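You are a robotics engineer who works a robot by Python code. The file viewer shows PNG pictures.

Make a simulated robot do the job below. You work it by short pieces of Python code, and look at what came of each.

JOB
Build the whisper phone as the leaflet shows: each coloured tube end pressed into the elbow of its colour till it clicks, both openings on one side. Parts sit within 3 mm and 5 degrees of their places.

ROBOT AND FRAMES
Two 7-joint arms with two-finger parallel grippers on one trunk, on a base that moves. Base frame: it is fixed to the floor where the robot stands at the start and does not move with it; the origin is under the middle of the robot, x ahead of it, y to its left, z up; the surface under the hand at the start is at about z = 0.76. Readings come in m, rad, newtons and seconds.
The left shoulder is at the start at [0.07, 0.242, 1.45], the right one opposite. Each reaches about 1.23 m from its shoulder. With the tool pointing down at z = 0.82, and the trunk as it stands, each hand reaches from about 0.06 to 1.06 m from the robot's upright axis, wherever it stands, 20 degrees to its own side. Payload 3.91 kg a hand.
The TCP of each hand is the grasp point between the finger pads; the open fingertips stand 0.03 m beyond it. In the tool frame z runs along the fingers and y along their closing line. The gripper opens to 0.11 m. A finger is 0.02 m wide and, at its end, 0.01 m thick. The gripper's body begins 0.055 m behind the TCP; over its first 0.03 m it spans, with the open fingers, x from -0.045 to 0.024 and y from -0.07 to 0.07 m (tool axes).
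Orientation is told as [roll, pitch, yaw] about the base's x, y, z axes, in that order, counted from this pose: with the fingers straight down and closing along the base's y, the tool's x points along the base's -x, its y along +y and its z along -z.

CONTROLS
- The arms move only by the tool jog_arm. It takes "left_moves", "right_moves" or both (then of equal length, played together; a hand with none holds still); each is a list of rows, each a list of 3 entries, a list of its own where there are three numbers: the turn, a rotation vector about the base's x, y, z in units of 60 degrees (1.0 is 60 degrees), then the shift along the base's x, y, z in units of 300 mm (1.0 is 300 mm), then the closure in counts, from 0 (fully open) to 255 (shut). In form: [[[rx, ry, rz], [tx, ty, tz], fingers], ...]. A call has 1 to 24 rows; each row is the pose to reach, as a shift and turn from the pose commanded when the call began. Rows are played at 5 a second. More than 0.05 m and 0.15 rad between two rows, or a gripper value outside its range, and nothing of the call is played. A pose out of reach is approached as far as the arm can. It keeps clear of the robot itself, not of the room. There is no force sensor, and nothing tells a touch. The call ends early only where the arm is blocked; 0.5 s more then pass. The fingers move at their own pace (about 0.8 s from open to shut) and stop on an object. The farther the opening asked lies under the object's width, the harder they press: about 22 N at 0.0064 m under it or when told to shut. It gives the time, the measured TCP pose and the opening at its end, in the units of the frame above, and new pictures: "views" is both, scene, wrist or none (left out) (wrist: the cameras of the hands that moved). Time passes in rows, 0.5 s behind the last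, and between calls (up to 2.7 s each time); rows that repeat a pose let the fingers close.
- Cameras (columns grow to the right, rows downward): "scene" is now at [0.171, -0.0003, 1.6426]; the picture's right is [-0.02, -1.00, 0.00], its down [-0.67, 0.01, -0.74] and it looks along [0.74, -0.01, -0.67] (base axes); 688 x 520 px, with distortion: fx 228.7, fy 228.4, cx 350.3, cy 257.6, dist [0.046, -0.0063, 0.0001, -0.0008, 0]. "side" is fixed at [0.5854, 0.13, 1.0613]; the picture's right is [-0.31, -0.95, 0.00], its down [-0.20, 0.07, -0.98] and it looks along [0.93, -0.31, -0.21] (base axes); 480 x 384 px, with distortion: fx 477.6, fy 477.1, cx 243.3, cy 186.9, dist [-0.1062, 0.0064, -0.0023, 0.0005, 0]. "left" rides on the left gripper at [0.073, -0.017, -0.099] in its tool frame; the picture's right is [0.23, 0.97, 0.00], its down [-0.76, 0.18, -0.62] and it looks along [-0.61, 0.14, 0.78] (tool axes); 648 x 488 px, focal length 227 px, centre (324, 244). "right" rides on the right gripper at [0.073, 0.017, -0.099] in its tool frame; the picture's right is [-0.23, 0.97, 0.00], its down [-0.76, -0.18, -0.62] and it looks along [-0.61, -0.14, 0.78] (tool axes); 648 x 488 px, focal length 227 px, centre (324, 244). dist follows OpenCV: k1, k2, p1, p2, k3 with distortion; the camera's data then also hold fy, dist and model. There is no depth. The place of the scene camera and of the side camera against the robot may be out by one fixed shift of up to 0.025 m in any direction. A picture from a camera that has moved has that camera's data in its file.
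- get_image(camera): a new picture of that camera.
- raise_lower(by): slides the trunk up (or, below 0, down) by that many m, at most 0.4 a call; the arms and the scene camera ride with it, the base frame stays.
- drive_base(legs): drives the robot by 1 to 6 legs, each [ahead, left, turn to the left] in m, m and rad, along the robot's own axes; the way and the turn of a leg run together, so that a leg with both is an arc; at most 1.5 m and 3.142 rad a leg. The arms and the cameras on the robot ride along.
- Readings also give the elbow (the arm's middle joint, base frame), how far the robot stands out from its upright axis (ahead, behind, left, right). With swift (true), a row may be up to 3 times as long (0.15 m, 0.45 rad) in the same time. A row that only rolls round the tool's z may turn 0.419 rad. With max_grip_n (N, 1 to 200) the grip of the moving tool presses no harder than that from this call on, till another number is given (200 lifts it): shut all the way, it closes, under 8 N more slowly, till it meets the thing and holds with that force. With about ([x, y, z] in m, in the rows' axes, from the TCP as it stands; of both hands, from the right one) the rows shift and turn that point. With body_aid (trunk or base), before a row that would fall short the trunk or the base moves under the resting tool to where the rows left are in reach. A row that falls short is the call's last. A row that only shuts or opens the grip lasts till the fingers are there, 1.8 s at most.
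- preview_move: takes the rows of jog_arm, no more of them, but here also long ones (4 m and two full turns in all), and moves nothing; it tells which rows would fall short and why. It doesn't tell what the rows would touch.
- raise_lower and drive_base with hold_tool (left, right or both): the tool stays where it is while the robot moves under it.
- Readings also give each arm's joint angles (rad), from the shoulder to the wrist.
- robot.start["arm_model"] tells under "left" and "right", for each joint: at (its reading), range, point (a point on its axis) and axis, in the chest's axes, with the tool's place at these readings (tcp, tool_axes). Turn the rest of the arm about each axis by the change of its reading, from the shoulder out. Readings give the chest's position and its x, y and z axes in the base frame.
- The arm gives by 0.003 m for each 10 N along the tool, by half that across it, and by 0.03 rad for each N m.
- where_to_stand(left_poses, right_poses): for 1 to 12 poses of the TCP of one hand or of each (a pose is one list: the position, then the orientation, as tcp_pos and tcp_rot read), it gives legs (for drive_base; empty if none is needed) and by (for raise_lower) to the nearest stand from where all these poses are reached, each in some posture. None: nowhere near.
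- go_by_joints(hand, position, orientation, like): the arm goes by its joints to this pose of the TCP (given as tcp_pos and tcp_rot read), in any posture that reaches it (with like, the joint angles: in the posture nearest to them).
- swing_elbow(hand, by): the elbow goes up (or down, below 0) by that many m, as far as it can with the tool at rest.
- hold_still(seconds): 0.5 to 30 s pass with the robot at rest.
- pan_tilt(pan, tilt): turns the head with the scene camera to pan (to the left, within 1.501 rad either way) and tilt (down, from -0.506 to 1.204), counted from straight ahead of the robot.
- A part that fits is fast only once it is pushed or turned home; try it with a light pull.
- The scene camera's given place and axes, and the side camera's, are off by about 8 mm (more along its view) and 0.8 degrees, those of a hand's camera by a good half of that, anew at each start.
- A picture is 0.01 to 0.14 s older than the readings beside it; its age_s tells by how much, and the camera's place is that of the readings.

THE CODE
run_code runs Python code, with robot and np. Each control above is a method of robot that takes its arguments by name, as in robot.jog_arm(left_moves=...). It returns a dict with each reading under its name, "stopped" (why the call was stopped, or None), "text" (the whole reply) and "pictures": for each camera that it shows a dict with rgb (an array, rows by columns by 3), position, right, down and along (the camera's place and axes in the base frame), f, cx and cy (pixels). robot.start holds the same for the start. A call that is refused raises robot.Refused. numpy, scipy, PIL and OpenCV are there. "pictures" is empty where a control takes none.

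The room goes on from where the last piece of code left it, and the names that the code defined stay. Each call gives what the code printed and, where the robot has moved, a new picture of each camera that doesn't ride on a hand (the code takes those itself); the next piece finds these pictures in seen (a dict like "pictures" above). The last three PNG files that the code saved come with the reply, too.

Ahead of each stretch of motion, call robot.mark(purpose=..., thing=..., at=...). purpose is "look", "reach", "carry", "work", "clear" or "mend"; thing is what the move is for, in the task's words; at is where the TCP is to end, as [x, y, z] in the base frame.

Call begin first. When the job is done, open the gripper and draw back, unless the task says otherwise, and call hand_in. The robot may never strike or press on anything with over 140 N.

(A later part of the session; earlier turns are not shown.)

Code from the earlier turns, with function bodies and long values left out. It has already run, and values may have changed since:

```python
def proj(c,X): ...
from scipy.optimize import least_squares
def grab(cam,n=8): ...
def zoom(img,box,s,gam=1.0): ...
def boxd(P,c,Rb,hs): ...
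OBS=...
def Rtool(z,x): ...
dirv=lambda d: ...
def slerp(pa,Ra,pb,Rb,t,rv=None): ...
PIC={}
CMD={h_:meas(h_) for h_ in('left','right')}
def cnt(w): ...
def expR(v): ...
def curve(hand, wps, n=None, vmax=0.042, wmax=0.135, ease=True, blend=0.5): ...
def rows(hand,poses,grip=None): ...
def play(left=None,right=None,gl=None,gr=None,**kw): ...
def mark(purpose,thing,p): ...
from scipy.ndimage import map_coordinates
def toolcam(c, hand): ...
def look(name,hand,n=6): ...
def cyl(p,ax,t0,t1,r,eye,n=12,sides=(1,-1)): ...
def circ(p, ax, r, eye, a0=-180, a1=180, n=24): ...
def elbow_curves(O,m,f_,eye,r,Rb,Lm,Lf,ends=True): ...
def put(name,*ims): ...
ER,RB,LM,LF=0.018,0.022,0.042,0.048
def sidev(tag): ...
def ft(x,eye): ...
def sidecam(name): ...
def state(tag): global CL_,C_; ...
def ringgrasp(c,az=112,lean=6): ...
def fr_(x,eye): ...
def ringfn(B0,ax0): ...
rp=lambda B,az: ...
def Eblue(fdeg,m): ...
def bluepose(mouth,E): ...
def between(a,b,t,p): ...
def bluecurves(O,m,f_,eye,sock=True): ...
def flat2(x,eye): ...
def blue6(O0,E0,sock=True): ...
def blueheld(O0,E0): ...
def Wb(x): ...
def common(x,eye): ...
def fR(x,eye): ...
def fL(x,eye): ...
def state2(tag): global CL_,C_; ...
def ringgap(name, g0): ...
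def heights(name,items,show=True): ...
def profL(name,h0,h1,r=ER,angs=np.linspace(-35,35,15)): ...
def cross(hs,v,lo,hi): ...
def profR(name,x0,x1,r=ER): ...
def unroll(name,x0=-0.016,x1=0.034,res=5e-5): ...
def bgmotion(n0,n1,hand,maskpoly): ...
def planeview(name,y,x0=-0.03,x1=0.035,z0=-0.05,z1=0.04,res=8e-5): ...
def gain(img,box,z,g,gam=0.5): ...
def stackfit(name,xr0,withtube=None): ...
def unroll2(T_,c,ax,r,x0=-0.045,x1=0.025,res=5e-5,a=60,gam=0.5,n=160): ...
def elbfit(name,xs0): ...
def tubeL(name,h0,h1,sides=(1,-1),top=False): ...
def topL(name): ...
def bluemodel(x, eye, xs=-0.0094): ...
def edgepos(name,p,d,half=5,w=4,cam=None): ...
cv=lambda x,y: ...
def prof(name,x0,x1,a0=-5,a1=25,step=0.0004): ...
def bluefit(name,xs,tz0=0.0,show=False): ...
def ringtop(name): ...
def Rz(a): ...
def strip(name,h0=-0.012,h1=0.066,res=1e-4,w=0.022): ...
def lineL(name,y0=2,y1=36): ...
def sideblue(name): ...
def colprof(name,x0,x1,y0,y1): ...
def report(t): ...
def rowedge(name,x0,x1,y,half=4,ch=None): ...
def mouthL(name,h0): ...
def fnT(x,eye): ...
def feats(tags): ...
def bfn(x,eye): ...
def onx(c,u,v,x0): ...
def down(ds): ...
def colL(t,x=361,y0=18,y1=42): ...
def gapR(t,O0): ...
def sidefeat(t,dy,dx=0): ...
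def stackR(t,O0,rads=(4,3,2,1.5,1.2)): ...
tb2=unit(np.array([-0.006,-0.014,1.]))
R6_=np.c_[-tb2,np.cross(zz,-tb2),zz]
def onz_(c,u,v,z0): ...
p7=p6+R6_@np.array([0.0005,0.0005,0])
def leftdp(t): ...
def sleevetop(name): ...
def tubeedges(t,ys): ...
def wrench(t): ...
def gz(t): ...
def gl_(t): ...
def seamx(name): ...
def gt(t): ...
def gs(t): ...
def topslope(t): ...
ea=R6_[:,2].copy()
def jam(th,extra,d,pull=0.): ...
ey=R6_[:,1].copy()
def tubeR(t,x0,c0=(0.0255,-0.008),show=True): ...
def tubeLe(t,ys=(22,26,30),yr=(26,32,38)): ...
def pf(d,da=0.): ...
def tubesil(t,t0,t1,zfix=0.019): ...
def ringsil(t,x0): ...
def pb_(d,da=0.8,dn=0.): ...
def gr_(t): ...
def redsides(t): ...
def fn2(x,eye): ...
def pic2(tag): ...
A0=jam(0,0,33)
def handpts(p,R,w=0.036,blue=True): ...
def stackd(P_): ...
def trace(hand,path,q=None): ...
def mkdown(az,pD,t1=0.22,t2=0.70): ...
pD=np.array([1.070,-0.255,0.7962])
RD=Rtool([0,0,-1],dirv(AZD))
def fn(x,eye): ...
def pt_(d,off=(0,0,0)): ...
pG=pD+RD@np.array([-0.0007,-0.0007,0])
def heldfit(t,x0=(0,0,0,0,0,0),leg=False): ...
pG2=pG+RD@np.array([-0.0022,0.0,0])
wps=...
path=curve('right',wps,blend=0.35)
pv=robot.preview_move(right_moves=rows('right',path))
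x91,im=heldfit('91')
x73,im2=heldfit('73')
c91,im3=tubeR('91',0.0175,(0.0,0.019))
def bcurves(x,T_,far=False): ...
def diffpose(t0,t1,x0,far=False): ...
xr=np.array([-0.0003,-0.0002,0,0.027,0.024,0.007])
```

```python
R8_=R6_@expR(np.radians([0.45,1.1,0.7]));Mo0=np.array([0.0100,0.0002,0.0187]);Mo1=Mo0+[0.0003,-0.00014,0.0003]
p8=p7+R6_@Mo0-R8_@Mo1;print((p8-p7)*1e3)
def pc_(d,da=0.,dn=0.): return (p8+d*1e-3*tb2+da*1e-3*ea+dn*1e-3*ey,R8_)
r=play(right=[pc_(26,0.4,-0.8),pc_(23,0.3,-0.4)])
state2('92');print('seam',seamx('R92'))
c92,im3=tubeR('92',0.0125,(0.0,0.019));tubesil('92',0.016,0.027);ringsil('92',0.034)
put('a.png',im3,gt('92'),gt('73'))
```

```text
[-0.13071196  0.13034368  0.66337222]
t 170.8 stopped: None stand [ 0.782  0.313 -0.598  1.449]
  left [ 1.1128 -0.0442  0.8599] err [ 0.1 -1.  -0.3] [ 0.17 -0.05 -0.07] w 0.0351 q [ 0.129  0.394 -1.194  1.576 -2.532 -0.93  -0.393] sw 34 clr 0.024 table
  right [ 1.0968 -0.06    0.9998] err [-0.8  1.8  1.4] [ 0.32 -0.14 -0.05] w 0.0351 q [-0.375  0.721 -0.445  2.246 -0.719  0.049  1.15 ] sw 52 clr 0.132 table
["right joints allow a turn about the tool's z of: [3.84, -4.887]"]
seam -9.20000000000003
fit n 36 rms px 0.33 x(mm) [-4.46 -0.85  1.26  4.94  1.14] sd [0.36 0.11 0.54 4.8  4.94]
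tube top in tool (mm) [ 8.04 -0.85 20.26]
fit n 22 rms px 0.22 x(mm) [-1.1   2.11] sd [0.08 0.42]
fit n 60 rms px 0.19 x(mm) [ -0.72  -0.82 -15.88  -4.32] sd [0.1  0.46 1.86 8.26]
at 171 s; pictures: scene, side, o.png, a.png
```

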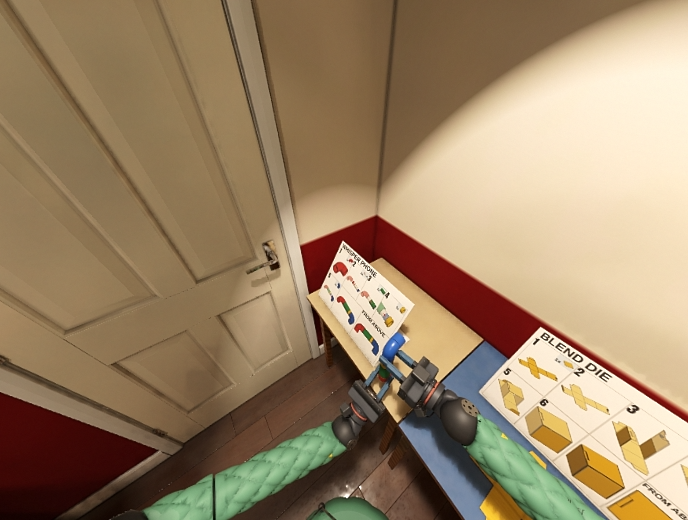

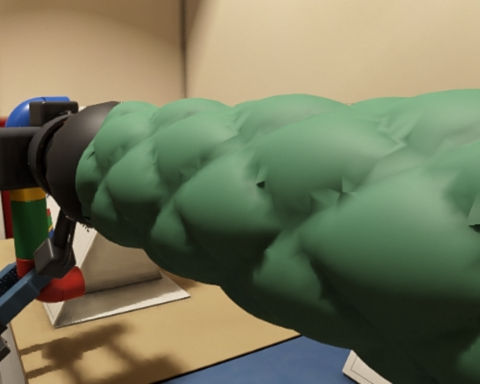

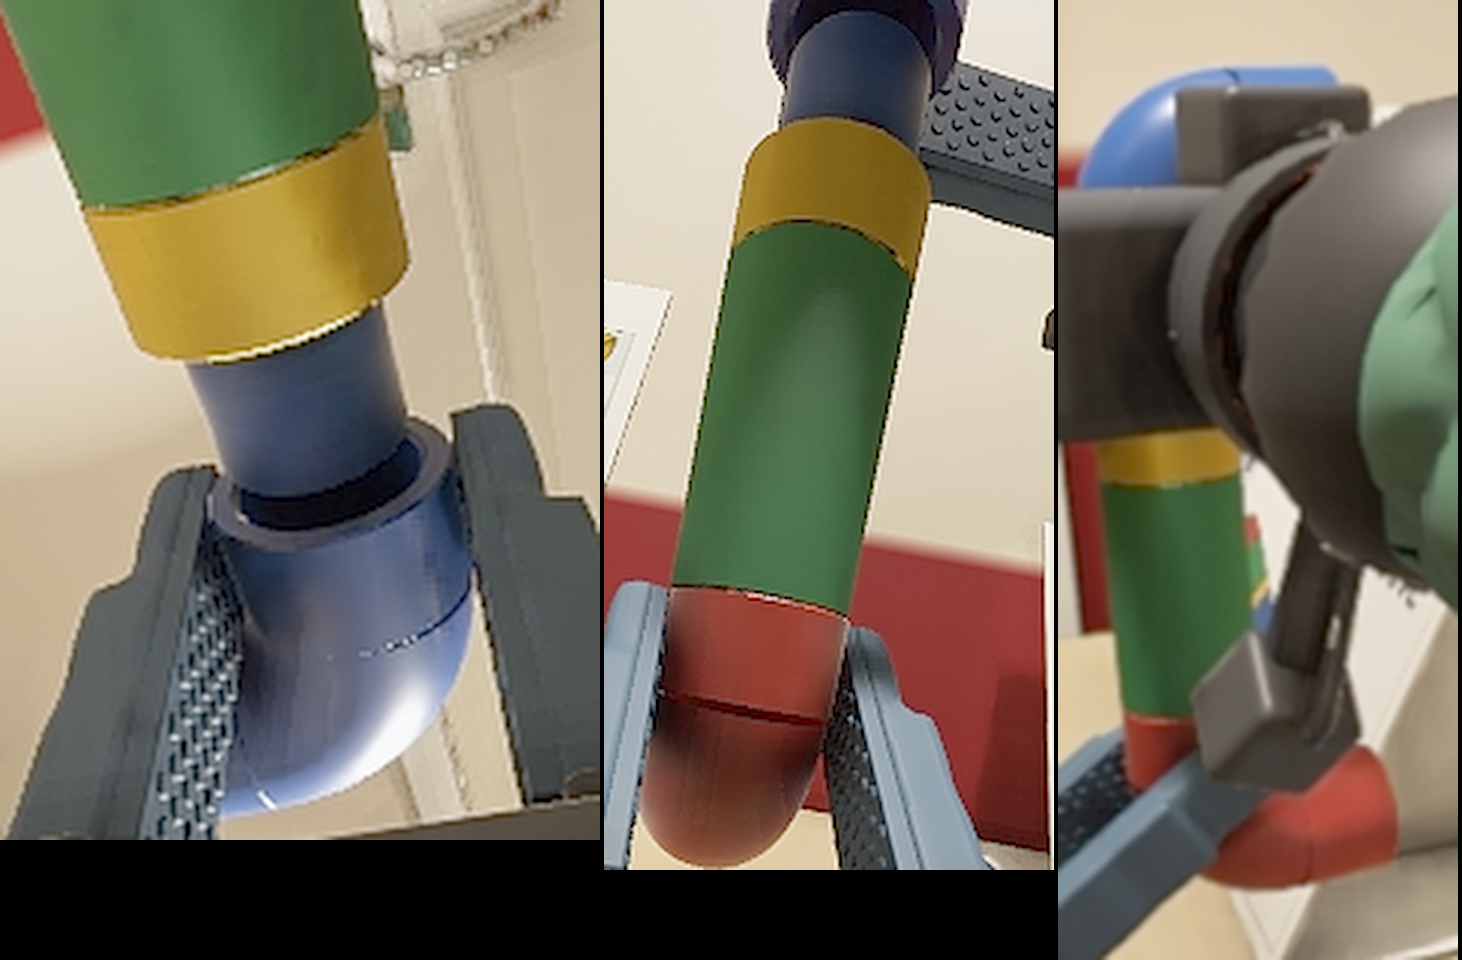

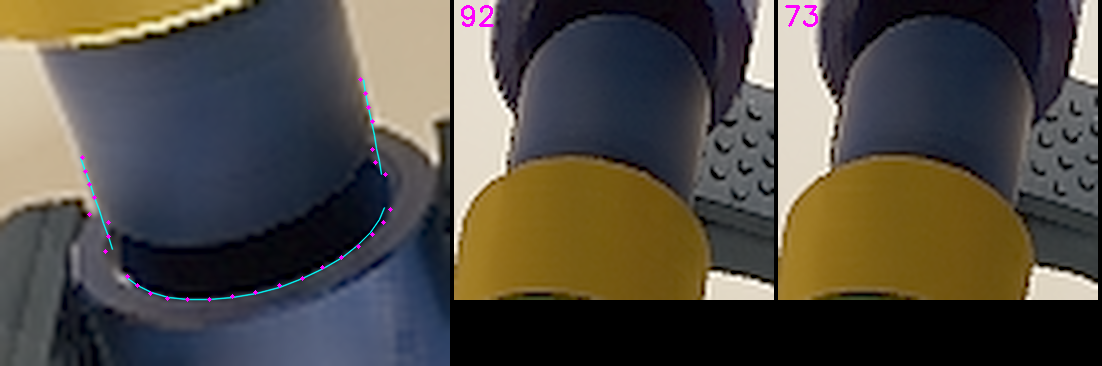

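```python
mark('work','blue elbow: press it onto the blue tube end',pc_(0)[0])
r=play(right=[pc_(19.5,0.3,-0.8),pc_(15,0.3,-0.6),pc_(11,1.2,-0.5),pc_(8,2.0,-0.5)])
state2('93');print(np.round(wrench('93'),2));feats(['92','93'])
print(leftdp('92')[1]);print(leftdp('93')[1]);tubesil('93',0.0115,0.015);ringsil('93',0.019)
put('a.png',gt('92'),gt('93'),gt('74'))
```

```text
t 171.9 stopped: None stand [ 0.782  0.312 -0.598  1.45 ]
  left [ 1.1128 -0.0443  0.8599] err [ 0.1 -1.1 -0.3] [ 0.17 -0.05 -0.07] w 0.0351 q [ 0.129  0.394 -1.194  1.576 -2.531 -0.93  -0.393] sw 34 clr 0.025 table
  right [ 1.1001 -0.0626  0.9849] err [ 0.7 -1.2  1.5] [0.02 0.03 0.01] w 0.0351 q [-0.375  0.702 -0.442  2.215 -0.721  0.075  1.136] sw 51 clr 0.118 table
["right joints allow a turn about the tool's z of: [3.84, -4.712]"]
[[ 0.96 -1.1  -1.42]
 [-0.02 -0.01 -0.02]
 [-0.13 -0.11 -0.02]]
    red bottom  red mouth       seam sleeve top   ring top   sleeve L   sleeve R     ring L     blue L     blue R
  92      2.29       2.38       1.32       1.55       2.27      -1.57      -2.11      -1.60      -1.36       1.10
  93      2.29       2.37       1.32       2.26       2.29      -2.31      -1.86      -2.26      -2.07       1.59
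L31 L92 300 dp [ 0.1  -0.01 -0.15] drot [ 0.01 -0.   -0.01] med 0.02
L31 L93 300 dp [ 0.15 -0.2  -0.19] drot [ 0.02  0.01 -0.01] med 0.04
fit n 22 rms px 0.22 x(mm) [ 0.87 -4.8 ] sd [0.07 0.38]
fit n 59 rms px 0.21 x(mm) [  0.42  -1.27  -7.73 -12.62] sd [0.08 0.34 1.47 6.72]
at 172 s; pictures: scene, side, o.png, a.png
```

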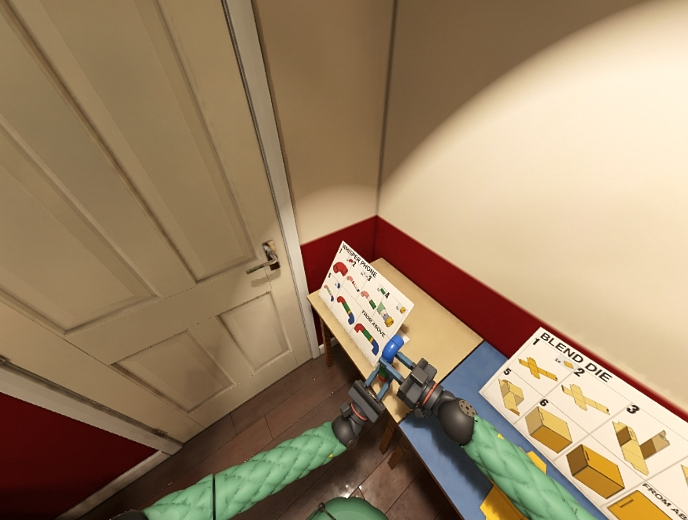

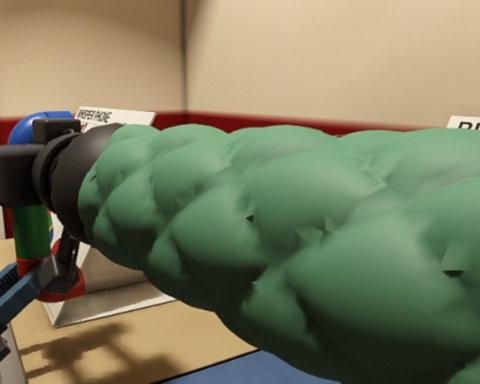

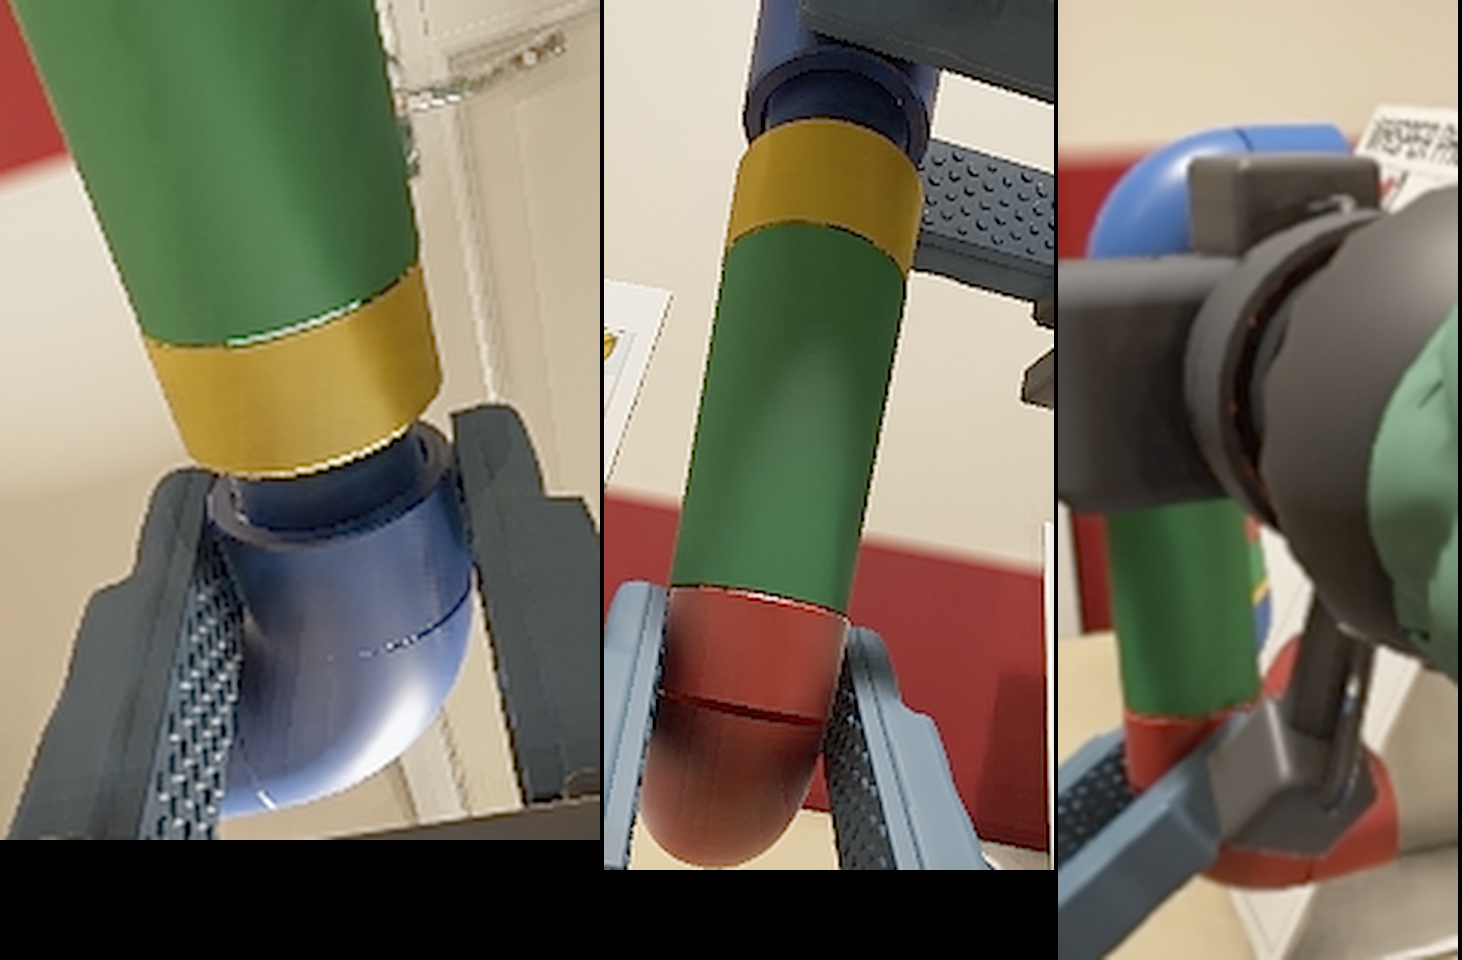

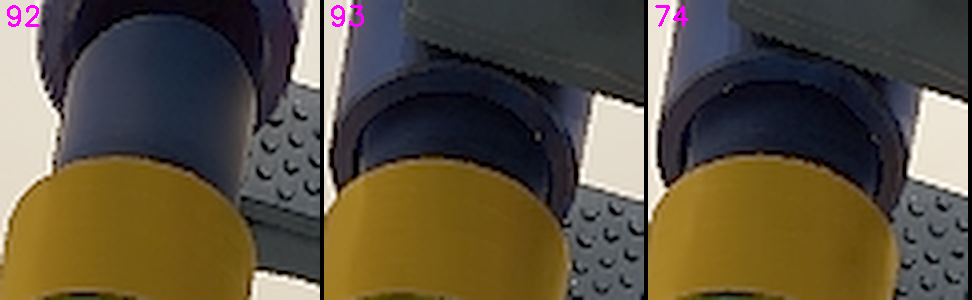

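```python
def te(t,ys):
    return [round(float(edgepos('L'+t,(311+(190-y)*0.178+0.5,y),(1,0.17),3.5,2)),2) for y in ys],[round(float(edgepos('L'+t,(357.3+(186-y)*0.2,y),(1,0.17),3.5,2)),2) for y in ys]
for t in ['18','19','20','21','22','23','25','26']:
    print(t,te(t,(48,56,64)),leftdp(t)[1][12:], np.round(wrench(t)[1],3))
for t in ['88','91','92']:
    print(t,'tube L',[round(float(edgepos('L'+t,(340.5-0.17*(y-25),y),(1,0.17),4,1)),2) for y in (26,29,32)],'R',[round(float(edgepos('L'+t,(386-0.17*(y-35),y),(1,0.17),4,1)),2) for y in (36,39,42)])
for t in ['29','30','31','32']:
    if 'L'+t in PIC: print(t,leftdp(t)[1][12:],'tube L',[round(float(edgepos('L'+t,(341.5-0.17*(y-25),y),(1,0.17),4,1)),2) for y in (26,29,32)])
put('a.png',*[zoom(PIC['L'+t]['f32'],(320,0,405,110),4,0.6) for t in ['20','21','26','31','32']])
```

```text
18 ([0.75, 0.84, 0.7], [0.67, 0.98, 0.73]) dp [-0.06 -0.08  0.01] drot [-0.01 -0.01  0.  ] med 0.01 [-0.012  0.001  0.006]
19 ([0.74, 0.84, 0.7], [0.67, 0.97, 0.72]) dp [-0.02 -0.   -0.03] drot [-0.01 -0.01 -0.  ] med 0.01 [-0.009 -0.004  0.002]
20 ([0.76, 0.87, 0.72], [0.71, 0.86, 0.66]) dp [-0.37 -0.38  0.19] drot [ 0.01 -0.01 -0.01] med 0.04 [-0.009  0.035  0.032]
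21 ([-2.34, 0.7, 0.63], [0.97, 2.45, 0.59]) dp [ 0.21 -0.13 -0.03] drot [-0.01  0.08  0.  ] med 0.05 [-0.019  0.026 -0.016]
22 ([-0.98, 0.59, -0.46], [2.27, -2.17, -1.97]) dp [ 0.23  0.12 -0.87] drot [0.09 0.16 0.01] med 0.04 [-0.021  0.057 -0.016]
23 ([0.74, 0.8, 0.69], [0.65, 0.92, 0.67]) dp [-0.17 -0.01  0.02] drot [-0.01 -0.   -0.01] med 0.02 [-0.005  0.017  0.009]
25 ([0.76, 0.83, 0.71], [0.65, 0.83, 0.62]) dp [-0.33 -0.24  0.02] drot [ 0.01 -0.02 -0.01] med 0.04 [-0.013  0.022  0.026]
26 ([-2.74, -1.78, -1.67], [0.69, -1.75, -1.73]) dp [-0.11 -0.12  0.01] drot [-0.01  0.   -0.  ] med 0.02 [-0.015  0.011  0.011]
88 tube L [0.27, 0.53, 0.31] R [0.73, 0.81, 0.63]
91 tube L [0.16, 0.05, 0.21] R [-0.07, -0.13, 0.97]
92 tube L [-2.83, -0.39, -0.46] R [3.33, -0.2, 3.34]
31 dp [ 0. -0.  0.] drot [ 0. -0.  0.] med 0.0 tube L [0.29, 0.42, 0.23]
32 dp [ 0.05  0.   -0.07] drot [ 0.02 -0.01 -0.01] med 0.03 tube L [-0.69, -0.43, -0.77]
at 172 s; pictures: a.png
```

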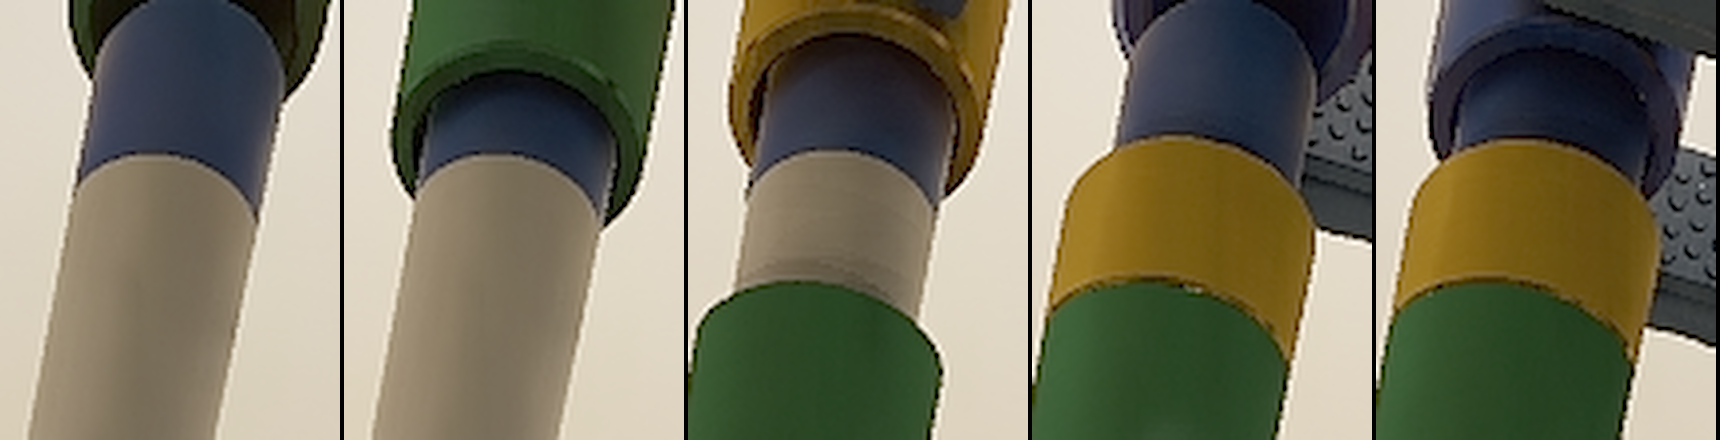

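```python
import inspect
state2('94')
print(sleevetop('R94'),seamx('R94'),sleevetop('R94')-seamx('R94'))
print(wrench('94'))
sc=grab('scene',4);put('sc.png',zoom(sc['f32'],(200,150,480,400),3,0.8))
print(p8,tb2,ea,ey)
```

```text
38.05000000000046 -9.250000000000028 47.30000000000049
(array([ 0.9582792 , -1.08587281, -1.36136401]), array([-0.0223503 , -0.01127915, -0.01610365]), array([-0.13093758, -0.10710707, -0.01610365]))
[ 1.09738112 -0.06117108  0.97536977] [-0.0059993  -0.01399838  0.99988402] [0.98321745 0.1822417  0.00845069] [-0.18233886  0.98315411  0.01267012]
at 172 s; pictures: o.png, sc.png
```

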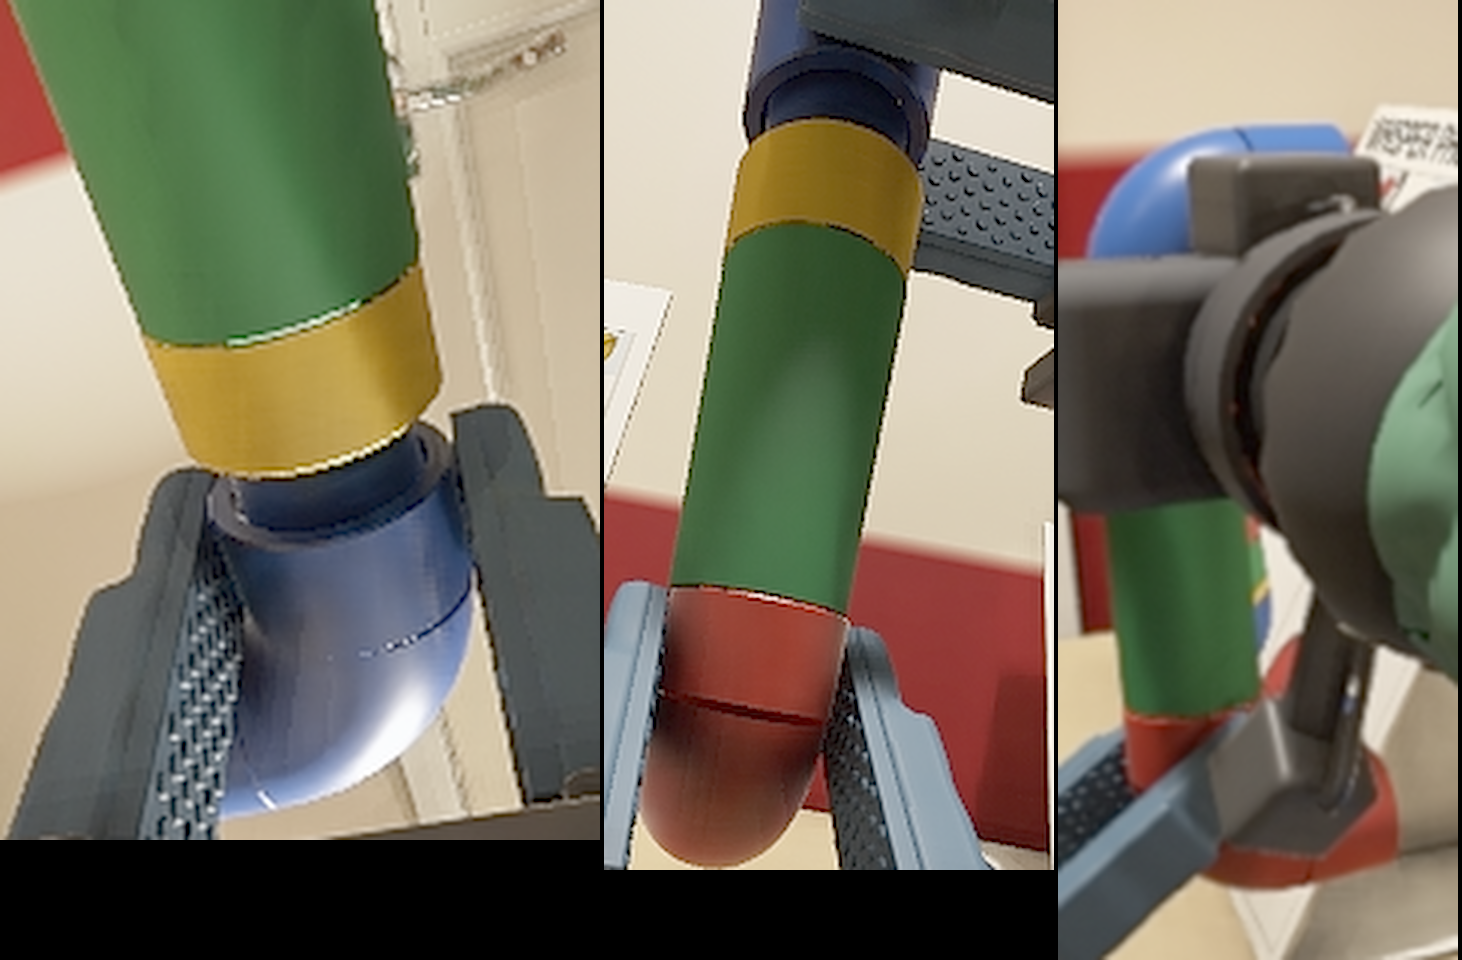

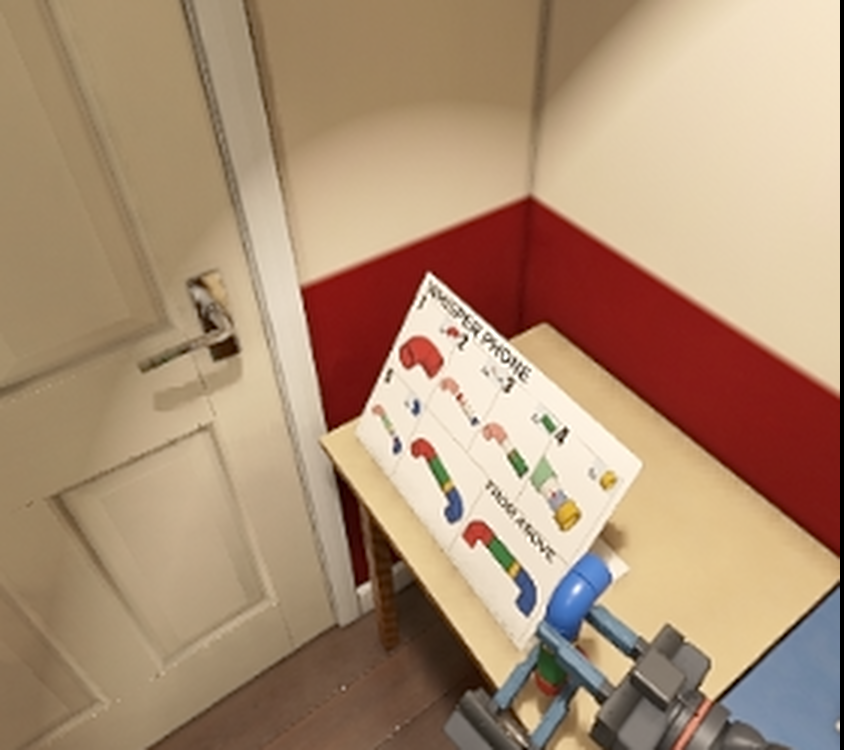

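```python
mark('work','blue elbow: press onto the blue tube end till it clicks',pc_(-7,0,0.2)[0])
path=[pc_(6,0.8,0),pc_(3.5,0.2,0.2),pc_(1,0,0.2),pc_(-1.5,0,0.2),pc_(-4,0,0.2),pc_(-6,0,0.2),pc_(-7,0,0.2)]
r=play(right=path)
state2('95')
print(sleevetop('R95'),seamx('R95'),sleevetop('R95')-seamx('R95'))
print(wrench('95'))
```

```text
t 173.6 stopped: None stand [ 0.782  0.313 -0.598  1.45 ]
  left [ 1.1122 -0.0434  0.8573] err [-0.5 -0.2 -2.9] [0.32 0.07 0.02] w 0.0351 q [ 0.127  0.394 -1.194  1.573 -2.531 -0.932 -0.391] sw 34 clr 0.024 table
  right [ 1.097  -0.0604  0.9726] err [-0.4  0.5  4.2] [ 0.02 -0.32  0.07] w 0.0351 q [-0.394  0.67  -0.424  2.192 -0.724  0.113  1.115] sw 49 clr 0.106 table
["right joints allow a turn about the tool's z of: [3.84, -4.712]"]
29.250000000000206 -9.250000000000028 38.500000000000234
(array([  0.34720788,   1.06217848, -13.62959751]), array([-0.05071457,  0.03152809, -0.0008203 ]), array([ 0.05550328, -0.00319269, -0.0008203 ]))
at 174 s; pictures: scene, side, o.png
```

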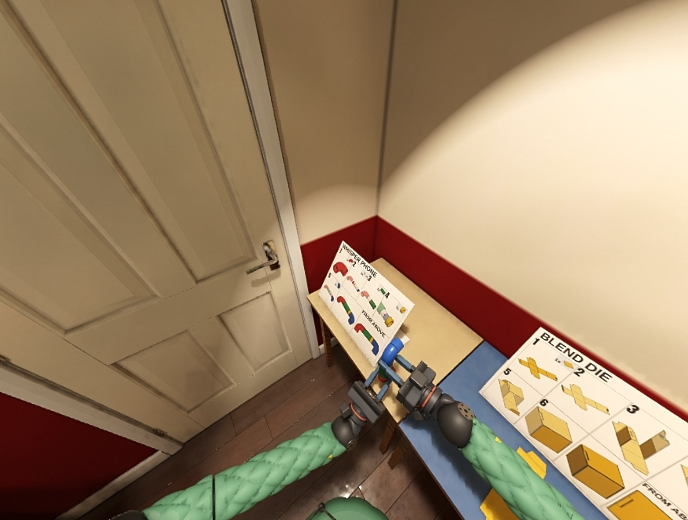

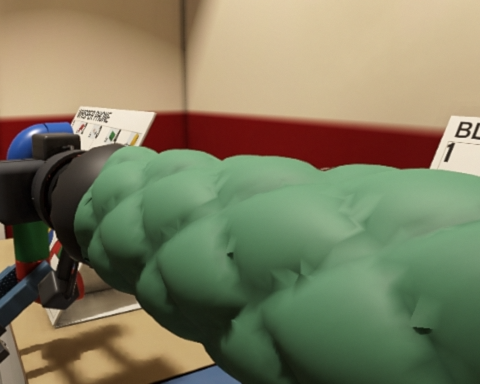

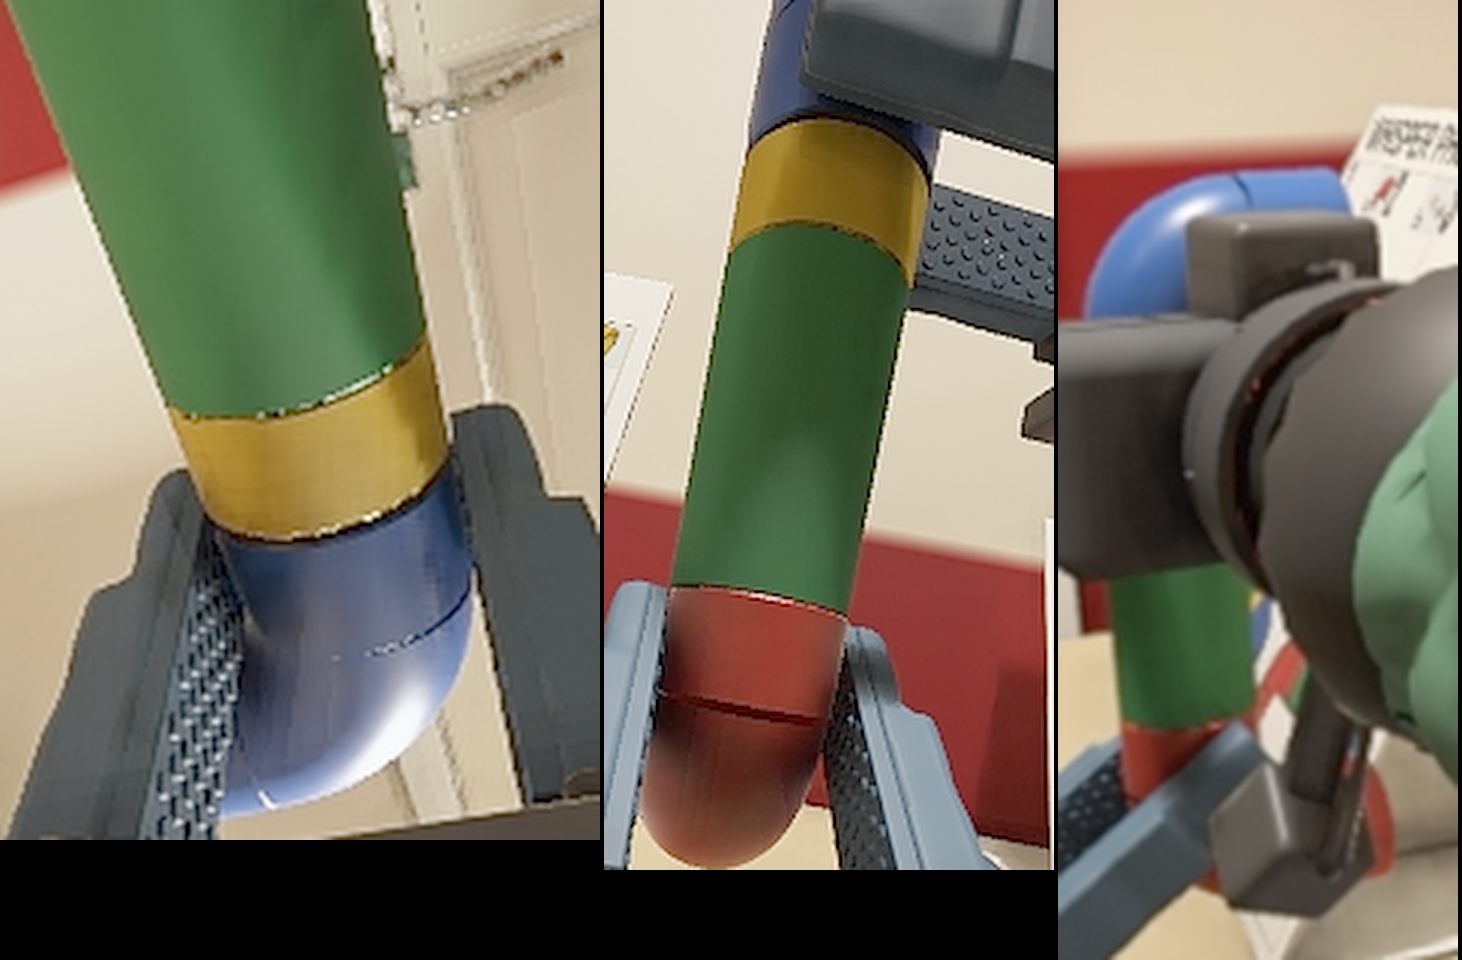

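```python
tags=sorted([k[1:] for k in PIC if k[0]=='R' and k[1:].isdigit() and ('L'+k[1:]) in PIC],key=int)
for t in tags:
    try:
        s=sleevetop('R'+t);m=seamx('R'+t);F=wrench(t)[0]
        if abs(s-m)<42: print(t,round(s,2),round(m,2),round(s-m,2),round(ringtop('R'+t)-m,2),np.round(F,1))
    except Exception as e: pass
```

```text
1 23.6 -13.75 37.35 19.75 [-42.2  43.  -15.5]
2 29.05 -6.65 35.7 12.65 [-186.1  149.1  152.9]
8 22.0 -4.05 26.05 10.05 [-32.9  61.  -86.6]
9 33.8 -4.05 37.85 10.05 [ -0.9   1.  -53.9]
11 22.0 -14.0 36.0 20.0 [-0.8 -0.5  2.3]
13 22.0 -13.75 35.75 19.75 [ 0.  -0.3  0.1]
14 22.0 -13.8 35.8 19.8 [ 4.5  3.7 -1.9]
15 22.0 -13.8 35.8 19.8 [  4.    2.  -14.3]
16 22.0 -14.0 36.0 20.0 [  2.4   0.4 -22.6]
17 22.0 -14.0 36.0 20.0 [ 2.7  3.2 12.1]
18 22.0 -7.65 29.65 13.65 [-0.4 -0.4 -0. ]
19 22.0 -6.15 28.15 12.15 [-0.1 -0.1 -0.2]
20 22.0 -6.35 28.35 12.35 [-2.6 -1.5  0.6]
21 22.0 -6.45 28.45 12.45 [ 1.3 -0.5 -0.4]
22 22.0 -4.05 26.05 10.05 [ 1.8 -0.7 -4.8]
25 32.6 -5.45 38.05 15.05 [-2.3 -1.1 -0.2]
26 33.0 -5.5 38.5 11.5 [-0.8 -0.6 -0.1]
27 32.2 -5.15 37.35 11.15 [-0.4 -1.5 -6. ]
28 22.0 -4.05 26.05 10.05 [-1.4  0.6  0.8]
31 22.0 -10.35 32.35 16.35 [0. 0. 0.]
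33 28.5 -10.55 39.05 21.9 [  0.4  -1.2 -19.5]
36 27.55 -10.95 38.5 21.1 [  0.9  -1.7 -26.4]
37 28.4 -13.1 41.5 21.25 [-0.3 -0.6  2.8]
38 31.55 -9.4 40.95 23.65 [ 0.6 -0.3 -1.2]
40 30.1 -9.0 39.1 21.5 [  1.1  -1.2 -13.3]
41 29.55 -9.4 38.95 21.25 [ -0.8  -1.1 -24. ]
43 33.15 -7.45 40.6 23.35 [ 1.  -0.6 -0.9]
44 30.75 -8.2 38.95 21.45 [  0.1   0.1 -19.4]
45 30.85 -8.2 39.05 21.4 [-0.8 -0.2 -1.3]
46 31.25 -8.2 39.45 22.05 [-1.8  0.9  2. ]
47 33.75 -8.2 41.95 24.6 [-2.5  0.6  1.4]
49 30.85 -8.2 39.05 22.3 [ -0.5  -0.5 -11.8]
50 32.6 -8.15 40.75 23.85 [-1.5  1.  -1.7]
51 22.0 -8.15 30.15 14.15 [-1.1 -0.6 -0.2]
52 30.3 -8.5 38.8 21.55 [ -0.1   1.  -20.6]
53 30.4 -8.5 38.9 21.6 [-0.9  0.6 -8.5]
54 31.0 -8.4 39.4 22.55 [-1.9  1.3  0. ]
55 31.05 -8.5 39.55 22.65 [-1.8  1.8  2.1]
56 31.05 -8.5 39.55 22.65 [-1.7  1.8  1.9]
57 31.15 -8.5 39.65 22.5 [-1.7  0.8  1.3]
58 33.2 -8.5 41.7 24.4 [-0.8  1.6  0.6]
59 36.05 -4.05 40.1 10.05 [ 0.  -0.1 -0.5]
60 24.95 -4.05 29.0 10.05 [  0.5   1.1 -20.8]
61 24.35 -4.05 28.4 10.05 [ -1.2   2.9 -29.6]
62 33.2 -4.5 37.7 10.5 [ 0.5 -0.4 -0.7]
63 29.85 -8.5 38.35 21.45 [ 0.1  0.6 -0.1]
64 28.95 -9.45 38.4 21.35 [-0.1  0.3  0.3]
65 31.25 -9.4 40.65 23.65 [-0.2 -0.5 -0. ]
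71 22.0 -9.65 31.65 15.65 [-0.4 -0.7 -0.4]
72 22.0 -9.65 31.65 15.65 [  0.    0.1 -24.1]
73 22.0 -9.65 31.65 15.65 [ 1.3  0.1 -0.4]
75 28.7 -9.7 38.4 21.6 [  0.8   0.2 -16.3]
76 30.05 -9.7 39.75 22.75 [-1.8  1.3  2.3]
77 22.0 -9.7 31.7 15.7 [-0.1 -0.8 -0.3]
79 28.1 -9.7 37.8 21.1 [  1.8   0.7 -17.4]
80 29.95 -9.7 39.65 22.55 [-0.6  0.4  2.3]
83 22.0 -9.85 31.85 15.85 [-1.1  0.5  0. ]
84 22.0 -4.05 26.05 10.05 [-1.9 -1.3 -0.7]
85 22.0 -10.8 32.8 16.8 [ 0.3 -0.6 -2.1]
86 22.0 -13.5 35.5 19.5 [ -1.6  -1.7 -21.8]
87 22.0 -4.5 26.5 10.5 [-3.8  1.6 12.6]
88 22.0 -9.55 31.55 15.55 [ 0.5 -0.4 -0.5]
91 22.0 -9.25 31.25 15.25 [-0.5  0.8  0.8]
92 22.0 -9.2 31.2 15.2 [ 0.7 -0.2 -0.9]
95 29.25 -9.25 38.5 21.65 [  0.3   1.1 -13.6]
at 174 s; pictures: none, as the robot has not moved
```

```python
print(pD,RD)
pl,Rl=CMD['left'];zl=Rl[:,2]
zh=zl.copy();zh[2]=0;zh/=np.linalg.norm(zh)
wl=[(pl-0.05*zl,Rl),(pl-0.05*zl-0.08*zh+np.array([0,0,0.01]),Rl)]
pathL=curve('left',wl,vmax=0.035)
trace('left',pathL)
print(np.round([p for p,R in pathL],3))
```

```text
[ 1.07   -0.255   0.7962] [[-0.74314483  0.66913061  0.        ]
 [ 0.66913061  0.74314483  0.        ]
 [ 0.          0.         -1.        ]]
[(34, 26, 'ta'), (35, 40, 'ta'), (36, 65, 'ta'), (37, 92, 'ta'), (38, 115, 'ta'), (39, 127, 'ta')] [ 0.02  0.55 -1.21  1.66 -2.56 -1.04 -0.39]
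[[ 1.111 -0.033  0.853]
 [ 1.107 -0.012  0.843]
 [ 1.103  0.015  0.84 ]
 [ 1.098  0.042  0.839]
 [ 1.094  0.065  0.842]
 [ 1.092  0.077  0.843]]
at 174 s; pictures: none, as the robot has not moved
```

```python
print(OBS)
def phone_axis():
    zc=0.018
    P=[[-0.0306,y,zc] for y in np.linspace(-0.046,-0.022,3)]+[[-0.0306+0.022*(1-np.cos(t)),-0.022+0.022*np.sin(t),zc] for t in np.linspace(0.3,1.57,4)]
    P+=[[x,0,zc] for x in np.linspace(0,0.1114,10)]
    P+=[[0.1334-0.022*(1-np.cos(t)),-0.022+0.022*np.sin(t),zc] for t in np.linspace(1.3,0,4)]+[[0.1334,y,zc] for y in (-0.035,-0.046)]
    return np.array(P)
PH=phone_axis()
def phclear(p,R):
    P=p+PH@R.T
    return {k:round(float((boxd(P,*v)-0.018).min()*1e3)) for k,v in OBS.items()}
S0=pc_(-1.5,0,0.2)
print(phclear(*S0), np.round(S0[0]+PH[[0,-1]]@S0[1].T,3))
def laypath(az,pE,hs=(0.35,0.7,0.92),zr=(0.835,0.812,0.796),frac=(0.5,0.88,0.99),hover=0.008):
    RE=Rtool([0,0,-1],dirv(az));cR=np.array([0.1334,-0.01,0.018])
    r0=S0[0]+S0[1]@cR;r1=np.array(pE)+RE@cR
    wps=[]
    for t,z,f in zip(hs,zr,frac):
        R=slerp(*S0,np.array(pE),RE,t)[1];rr=r0+(r1-r0)*f;rr[2]=z
        wps.append((rr-R@cR,R))
    wps.append((np.array(pE)+[0,0,hover],RE))
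    sv=CMD['right'];CMD['right']=S0
    out=curve('right',wps,blend=0.5,vmax=0.03,wmax=0.10);CMD['right']=sv
    return out
for az,pE in [(100,(1.095,-0.29,0.796)),(107,(1.10,-0.30,0.796)),(125,(1.135,-0.33,0.796)),(150,(1.19,-0.37,0.796))]:
    pth=laypath(az,pE);print('az',az,len(pth));trace('right',pth)
    print([min(phclear(*x).items(),key=lambda kv:kv[1]) for x in pth])
    print(np.round(pth[-1][0]+PH[[0,6,16,-1]]@pth[-1][1].T,3))
```

```text
{'leaf': (array([ 1.3885, -0.147 ,  0.8925]), array([[ 1.        ,  0.        ,  0.        ],
       [ 0.        , -0.50245032, -0.86460608],
       [ 0.        ,  0.86460608, -0.50245032]]), array([0.2165    , 0.15324898, 0.004     ])), 'strut': (array([ 1.2865, -0.2265,  0.86  ]), array([[ 1.        ,  0.        ,  0.        ],
       [ 0.        ,  0.34287419, -0.93938133],
       [ 0.        ,  0.93938133,  0.34287419]]), array([0.0035    , 0.10645304, 0.004     ])), 'blend': (array([ 0.706 , -0.3885,  0.8935]), array([[ 1.        ,  0.        ,  0.        ],
       [ 0.        , -0.49718845, -0.86764258],
       [ 0.        ,  0.86764258, -0.49718845]]), array([0.216    , 0.1538652, 0.004    ])), 'wall': (array([ 1.   , -1.012,  1.   ]), array([[1., 0., 0.],
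       [0., 1., 0.],
       [0., 0., 1.]]), array([3. , 0.5, 2. ])), 'far': (array([2.195, 0.   , 1.   ]), array([[1., 0., 0.],
       [0., 1., 0.],
       [0., 0., 1.]]), array([0.5, 3. , 2. ])), 'handle': (array([1.67, 0.11, 1.02]), array([[1., 0., 0.],
       [0., 1., 0.],
       [0., 0., 1.]]), array([0.05, 0.09, 0.06])), 'table': (array([ 1.01 , -0.267,  0.382]), array([[1., 0., 0.],
       [0., 1., 0.],
       [0., 0., 1.]]), array([0.62 , 0.242, 0.382])), 'strut2': (array([ 1.495 , -0.2265,  0.86  ]), array([[ 1.        ,  0.        ,  0.        ],
       [ 0.        ,  0.34287419, -0.93938133],
       [ 0.        ,  0.93938133,  0.34287419]]), array([0.005     , 0.10645304, 0.004     ]))}
{'leaf': 34, 'strut': 167, 'blend': 280, 'wall': 390, 'far': 553, 'handle': 492, 'table': 57, 'strut2': 360} [[ 1.124 -0.104  1.003]
 [ 1.121 -0.1    0.839]]
az 100 23
[(51, 105, 'ta'), (54, 108, 'ta'), (57, 114, 'ta'), (60, 116, 'le'), (62, 111, 'le'), (64, 105, 'le'), (65, 100, 'le'), (66, 96, 'le'), (66, 90, 'le'), (67, 77, 'le'), (67, 63, 'le'), (67, 50, 'le'), (67, 38, 'le'), (67, 28, 'le'), (66, 21, 'le'), (66, 18, 'le'), (66, 23, 'le'), (65, 32, 'le'), (65, 44, 'le'), (64, 55, 'le'), (64, 54, 'le'), (63, 56, 'le'), (63, 58, 'le')] [ 0.24  0.79 -0.72  1.81  0.75 -1.47  1.47]
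[('leaf', 36), ('leaf', 42), ('table', 47), ('leaf', 35), ('leaf', 24), ('leaf', 18), ('leaf', 13), ('leaf', 7), ('leaf', 5), ('leaf', 9), ('leaf', 20), ('table', 26), ('table', 24), ('table', 22), ('table', 20), ('table', 19), ('table', 17), ('table', 15), ('table', 13), ('table', 11), ('table', 9), ('table', 6), ('table', 4)]
[[ 1.055 -0.328  0.786]
 [ 1.096 -0.298  0.786]
 [ 1.076 -0.18   0.786]
 [ 1.027 -0.167  0.786]]
az 107 22
[(51, 105, 'ta'), (55, 109, 'ta'), (59, 115, 'ta'), (62, 114, 'le'), (65, 109, 'le'), (67, 104, 'le'), (69, 98, 'le'), (69, 94, 'le'), (70, 84, 'le'), (71, 71, 'le'), (71, 57, 'le'), (71, 44, 'le'), (71, 33, 'le'), (71, 24, 'le'), (70, 21, 'le'), (70, 24, 'le'), (70, 32, 'le'), (69, 45, 'le'), (69, 57, 'le'), (68, 56, 'le'), (68, 59, 'le'), (68, 61, 'le')] [ 0.31  0.83 -0.81  1.79  0.8  -1.42  1.37]
[('leaf', 37), ('leaf', 43), ('leaf', 46), ('leaf', 33), ('leaf', 22), ('leaf', 17), ('leaf', 11), ('leaf', 7), ('leaf', 7), ('leaf', 15), ('table', 28), ('table', 25), ('table', 23), ('table', 22), ('table', 20), ('table', 18), ('table', 16), ('table', 14), ('table', 12), ('table', 9), ('table', 6), ('table', 4)]
[[ 1.065 -0.343  0.786]
 [ 1.103 -0.308  0.786]
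 [ 1.067 -0.193  0.786]
 [ 1.017 -0.186  0.786]]
az 125 20
[(52, 106, 'ta'), (57, 111, 'ta'), (63, 113, 'le'), (68, 105, 'le'), (72, 98, 'le'), (75, 91, 'le'), (76, 85, 'le'), (78, 75, 'le'), (79, 59, 'le'), (79, 43, 'le'), (79, 30, 'le'), (79, 19, 'le'), (79, 15, 'le'), (79, 20, 'le'), (79, 32, 'le'), (78, 47, 'le'), (78, 54, 'le'), (77, 57, 'le'), (77, 63, 'le'), (77, 63, 'bl')] [ 0.54  0.87 -1.06  1.69  0.92 -1.32  1.1 ]
[('leaf', 36), ('leaf', 43), ('leaf', 38), ('leaf', 22), ('leaf', 10), ('leaf', 4), ('leaf', -2), ('leaf', 0), ('leaf', 15), ('table', 31), ('table', 27), ('table', 25), ('table', 23), ('table', 21), ('table', 18), ('table', 16), ('table', 13), ('table', 10), ('table', 6), ('table', 4)]
[[ 1.115 -0.381  0.786]
 [ 1.14  -0.337  0.786]
 [ 1.071 -0.239  0.786]
 [ 1.021 -0.247  0.786]]
az 150 19
[(53, 106, 'ta'), (60, 112, 'ta'), (68, 102, 'le'), (75, 90, 'le'), (80, 80, 'le'), (83, 70, 'le'), (86, 62, 'wa'), (88, 45, 'le'), (89, 29, 'le'), (90, 17, 'le'), (90, 12, 'le'), (90, 20, 'le'), (91, 21, 'wa'), (91, 20, 'wa'), (90, 21, 'wa'), (90, 22, 'wa'), (90, 25, 'wa'), (90, 29, 'wa'), (90, 31, 'wa')] [ 0.88  0.84 -1.46  1.53  1.11 -1.16  0.69]
[('leaf', 35), ('leaf', 40), ('leaf', 27), ('leaf', 5), ('leaf', -6), ('leaf', -14), ('leaf', -4), ('leaf', 19), ('table', 36), ('table', 32), ('table', 29), ('table', 27), ('table', 24), ('table', 21), ('table', 18), ('table', 15), ('table', 11), ('table', 7), ('table', 4)]
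[[ 1.194 -0.425  0.786]
 [ 1.197 -0.374  0.786]
 [ 1.094 -0.314  0.786]
 [ 1.051 -0.343  0.786]]
at 174 s; pictures: none, as the robot has not moved
```

```python
cR=np.array([0.1334,-0.01,0.018])
def laypath2(az,pE,W,hover=0.008,vmax=0.03,wmax=0.10):
    RE=Rtool([0,0,-1],dirv(az));wps=[]
    for t,a_,n_,z in W:
        R=slerp(*S0,np.array(pE),RE,t)[1]
        wps.append((np.array([a_,n_,z-(R@cR)[2]]),R))
    wps.append((np.array(pE)+[0,0,hover],RE))
    sv=CMD['right'];CMD['right']=S0
    out=curve('right',wps,blend=0.6,vmax=vmax,wmax=wmax);CMD['right']=sv
    return out
for az,pE,W in [(96,(1.092,-0.305,0.796),[(0.25,1.068,-0.135,0.83),(0.62,1.062,-0.255,0.812),(0.9,1.082,-0.30,0.796)]),
                (92,(1.09,-0.305,0.796),[(0.25,1.068,-0.135,0.83),(0.62,1.058,-0.255,0.812),(0.9,1.08,-0.30,0.796)])]:
    pth=laypath2(az,pE,W);print('az',az,len(pth));trace('right',pth)
    print([min(phclear(*x).items(),key=lambda kv:kv[1]) for x in pth])
    print([min((boxd(handpts(*x),*OBS[k]).min()*1e3).round() for k in ('leaf','strut','blend')) for x in pth])
    print(np.round([x[0]+x[1]@cR for x in pth[::2]],3))
    print(np.round(pth[-1][0]+PH[[0,6,16,-1]]@pth[-1][1].T,3))
```

```text
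az 96 23
[(51, 105, 'ta'), (54, 108, 'ta'), (58, 112, 'ta'), (61, 118, 'ta'), (65, 123, 'ta'), (67, 128, 'ta'), (69, 131, 'ta'), (71, 134, 'ta'), (72, 134, 'le'), (73, 124, 'le'), (74, 113, 'le'), (74, 104, 'le'), (74, 96, 'le'), (74, 88, 'le'), (73, 81, 'le'), (71, 76, 'le'), (70, 73, 'le'), (68, 74, 'le'), (67, 79, 'le'), (65, 85, 'le'), (64, 76, 'le'), (62, 71, 'le'), (62, 70, 'le')] [ 0.21  0.77 -0.66  1.79  0.74 -1.48  1.49]
[('leaf', 40), ('table', 50), ('table', 46), ('table', 42), ('table', 39), ('table', 36), ('table', 33), ('table', 29), ('table', 25), ('table', 22), ('table', 20), ('table', 19), ('table', 18), ('table', 17), ('table', 16), ('table', 14), ('table', 13), ('table', 12), ('table', 11), ('table', 9), ('table', 7), ('table', 5), ('table', 4)]
[np.float64(71.0), np.float64(63.0), np.float64(60.0), np.float64(59.0), np.float64(57.0), np.float64(60.0), np.float64(59.0), np.float64(51.0), np.float64(49.0), np.float64(55.0), np.float64(69.0), np.float64(79.0), np.float64(78.0), np.float64(73.0), np.float64(74.0), np.float64(78.0), np.float64(78.0), np.float64(75.0), np.float64(75.0), np.float64(78.0), np.float64(67.0), np.float64(63.0), np.float64(58.0)]
[[ 1.108 -0.068  0.838]
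 [ 1.083 -0.083  0.833]
 [ 1.057 -0.097  0.83 ]
 [ 1.038 -0.111  0.825]
 [ 1.026 -0.125  0.819]
 [ 1.017 -0.139  0.815]
 [ 1.012 -0.154  0.812]
 [ 1.014 -0.163  0.809]
 [ 1.023 -0.166  0.804]
 [ 1.037 -0.171  0.799]
 [ 1.054 -0.174  0.792]
 [ 1.068 -0.173  0.786]]
[[ 1.049 -0.34   0.786]
 [ 1.093 -0.314  0.786]
 [ 1.08  -0.194  0.786]
 [ 1.032 -0.177  0.786]]
az 92 24
[(51, 104, 'ta'), (54, 107, 'ta'), (57, 111, 'ta'), (60, 116, 'ta'), (63, 122, 'ta'), (66, 126, 'ta'), (68, 130, 'ta'), (69, 133, 'ta'), (70, 135, 'ta'), (71, 129, 'le'), (72, 119, 'le'), (72, 111, 'le'), (73, 103, 'le'), (72, 96, 'le'), (72, 89, 'le'), (70, 83, 'le'), (69, 78, 'le'), (67, 76, 'le'), (66, 77, 'le'), (64, 82, 'le'), (63, 85, 'le'), (61, 77, 'le'), (60, 73, 'le'), (59, 72, 'le')] [ 0.18  0.75 -0.61  1.79  0.72 -1.51  1.53]
[('leaf', 40), ('table', 50), ('table', 46), ('table', 42), ('table', 40), ('table', 37), ('table', 33), ('table', 29), ('table', 26), ('table', 22), ('table', 20), ('table', 19), ('table', 18), ('table', 17), ('table', 16), ('table', 15), ('table', 13), ('table', 12), ('table', 11), ('table', 10), ('table', 9), ('table', 7), ('table', 5), ('table', 4)]
[np.float64(71.0), np.float64(64.0), np.float64(60.0), np.float64(60.0), np.float64(57.0), np.float64(61.0), np.float64(59.0), np.float64(54.0), np.float64(51.0), np.float64(54.0), np.float64(66.0), np.float64(76.0), np.float64(85.0), np.float64(79.0), np.float64(77.0), np.float64(81.0), np.float64(81.0), np.float64(79.0), np.float64(76.0), np.float64(77.0), np.float64(75.0), np.float64(66.0), np.float64(59.0), np.float64(55.0)]
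[[ 1.109 -0.068  0.838]
 [ 1.085 -0.081  0.833]
 [ 1.06  -0.094  0.83 ]
 [ 1.041 -0.107  0.826]
 [ 1.029 -0.12   0.82 ]
 [ 1.02  -0.133  0.816]
 [ 1.014 -0.147  0.813]
 [ 1.014 -0.158  0.81 ]
 [ 1.022 -0.162  0.806]
 [ 1.036 -0.166  0.801]
 [ 1.052 -0.17   0.795]
 [ 1.07  -0.172  0.788]]
[[ 1.045 -0.337  0.786]
 [ 1.09  -0.314  0.786]
 [ 1.086 -0.194  0.786]
 [ 1.039 -0.173  0.786]]
at 174 s; pictures: none, as the robot has not moved
```

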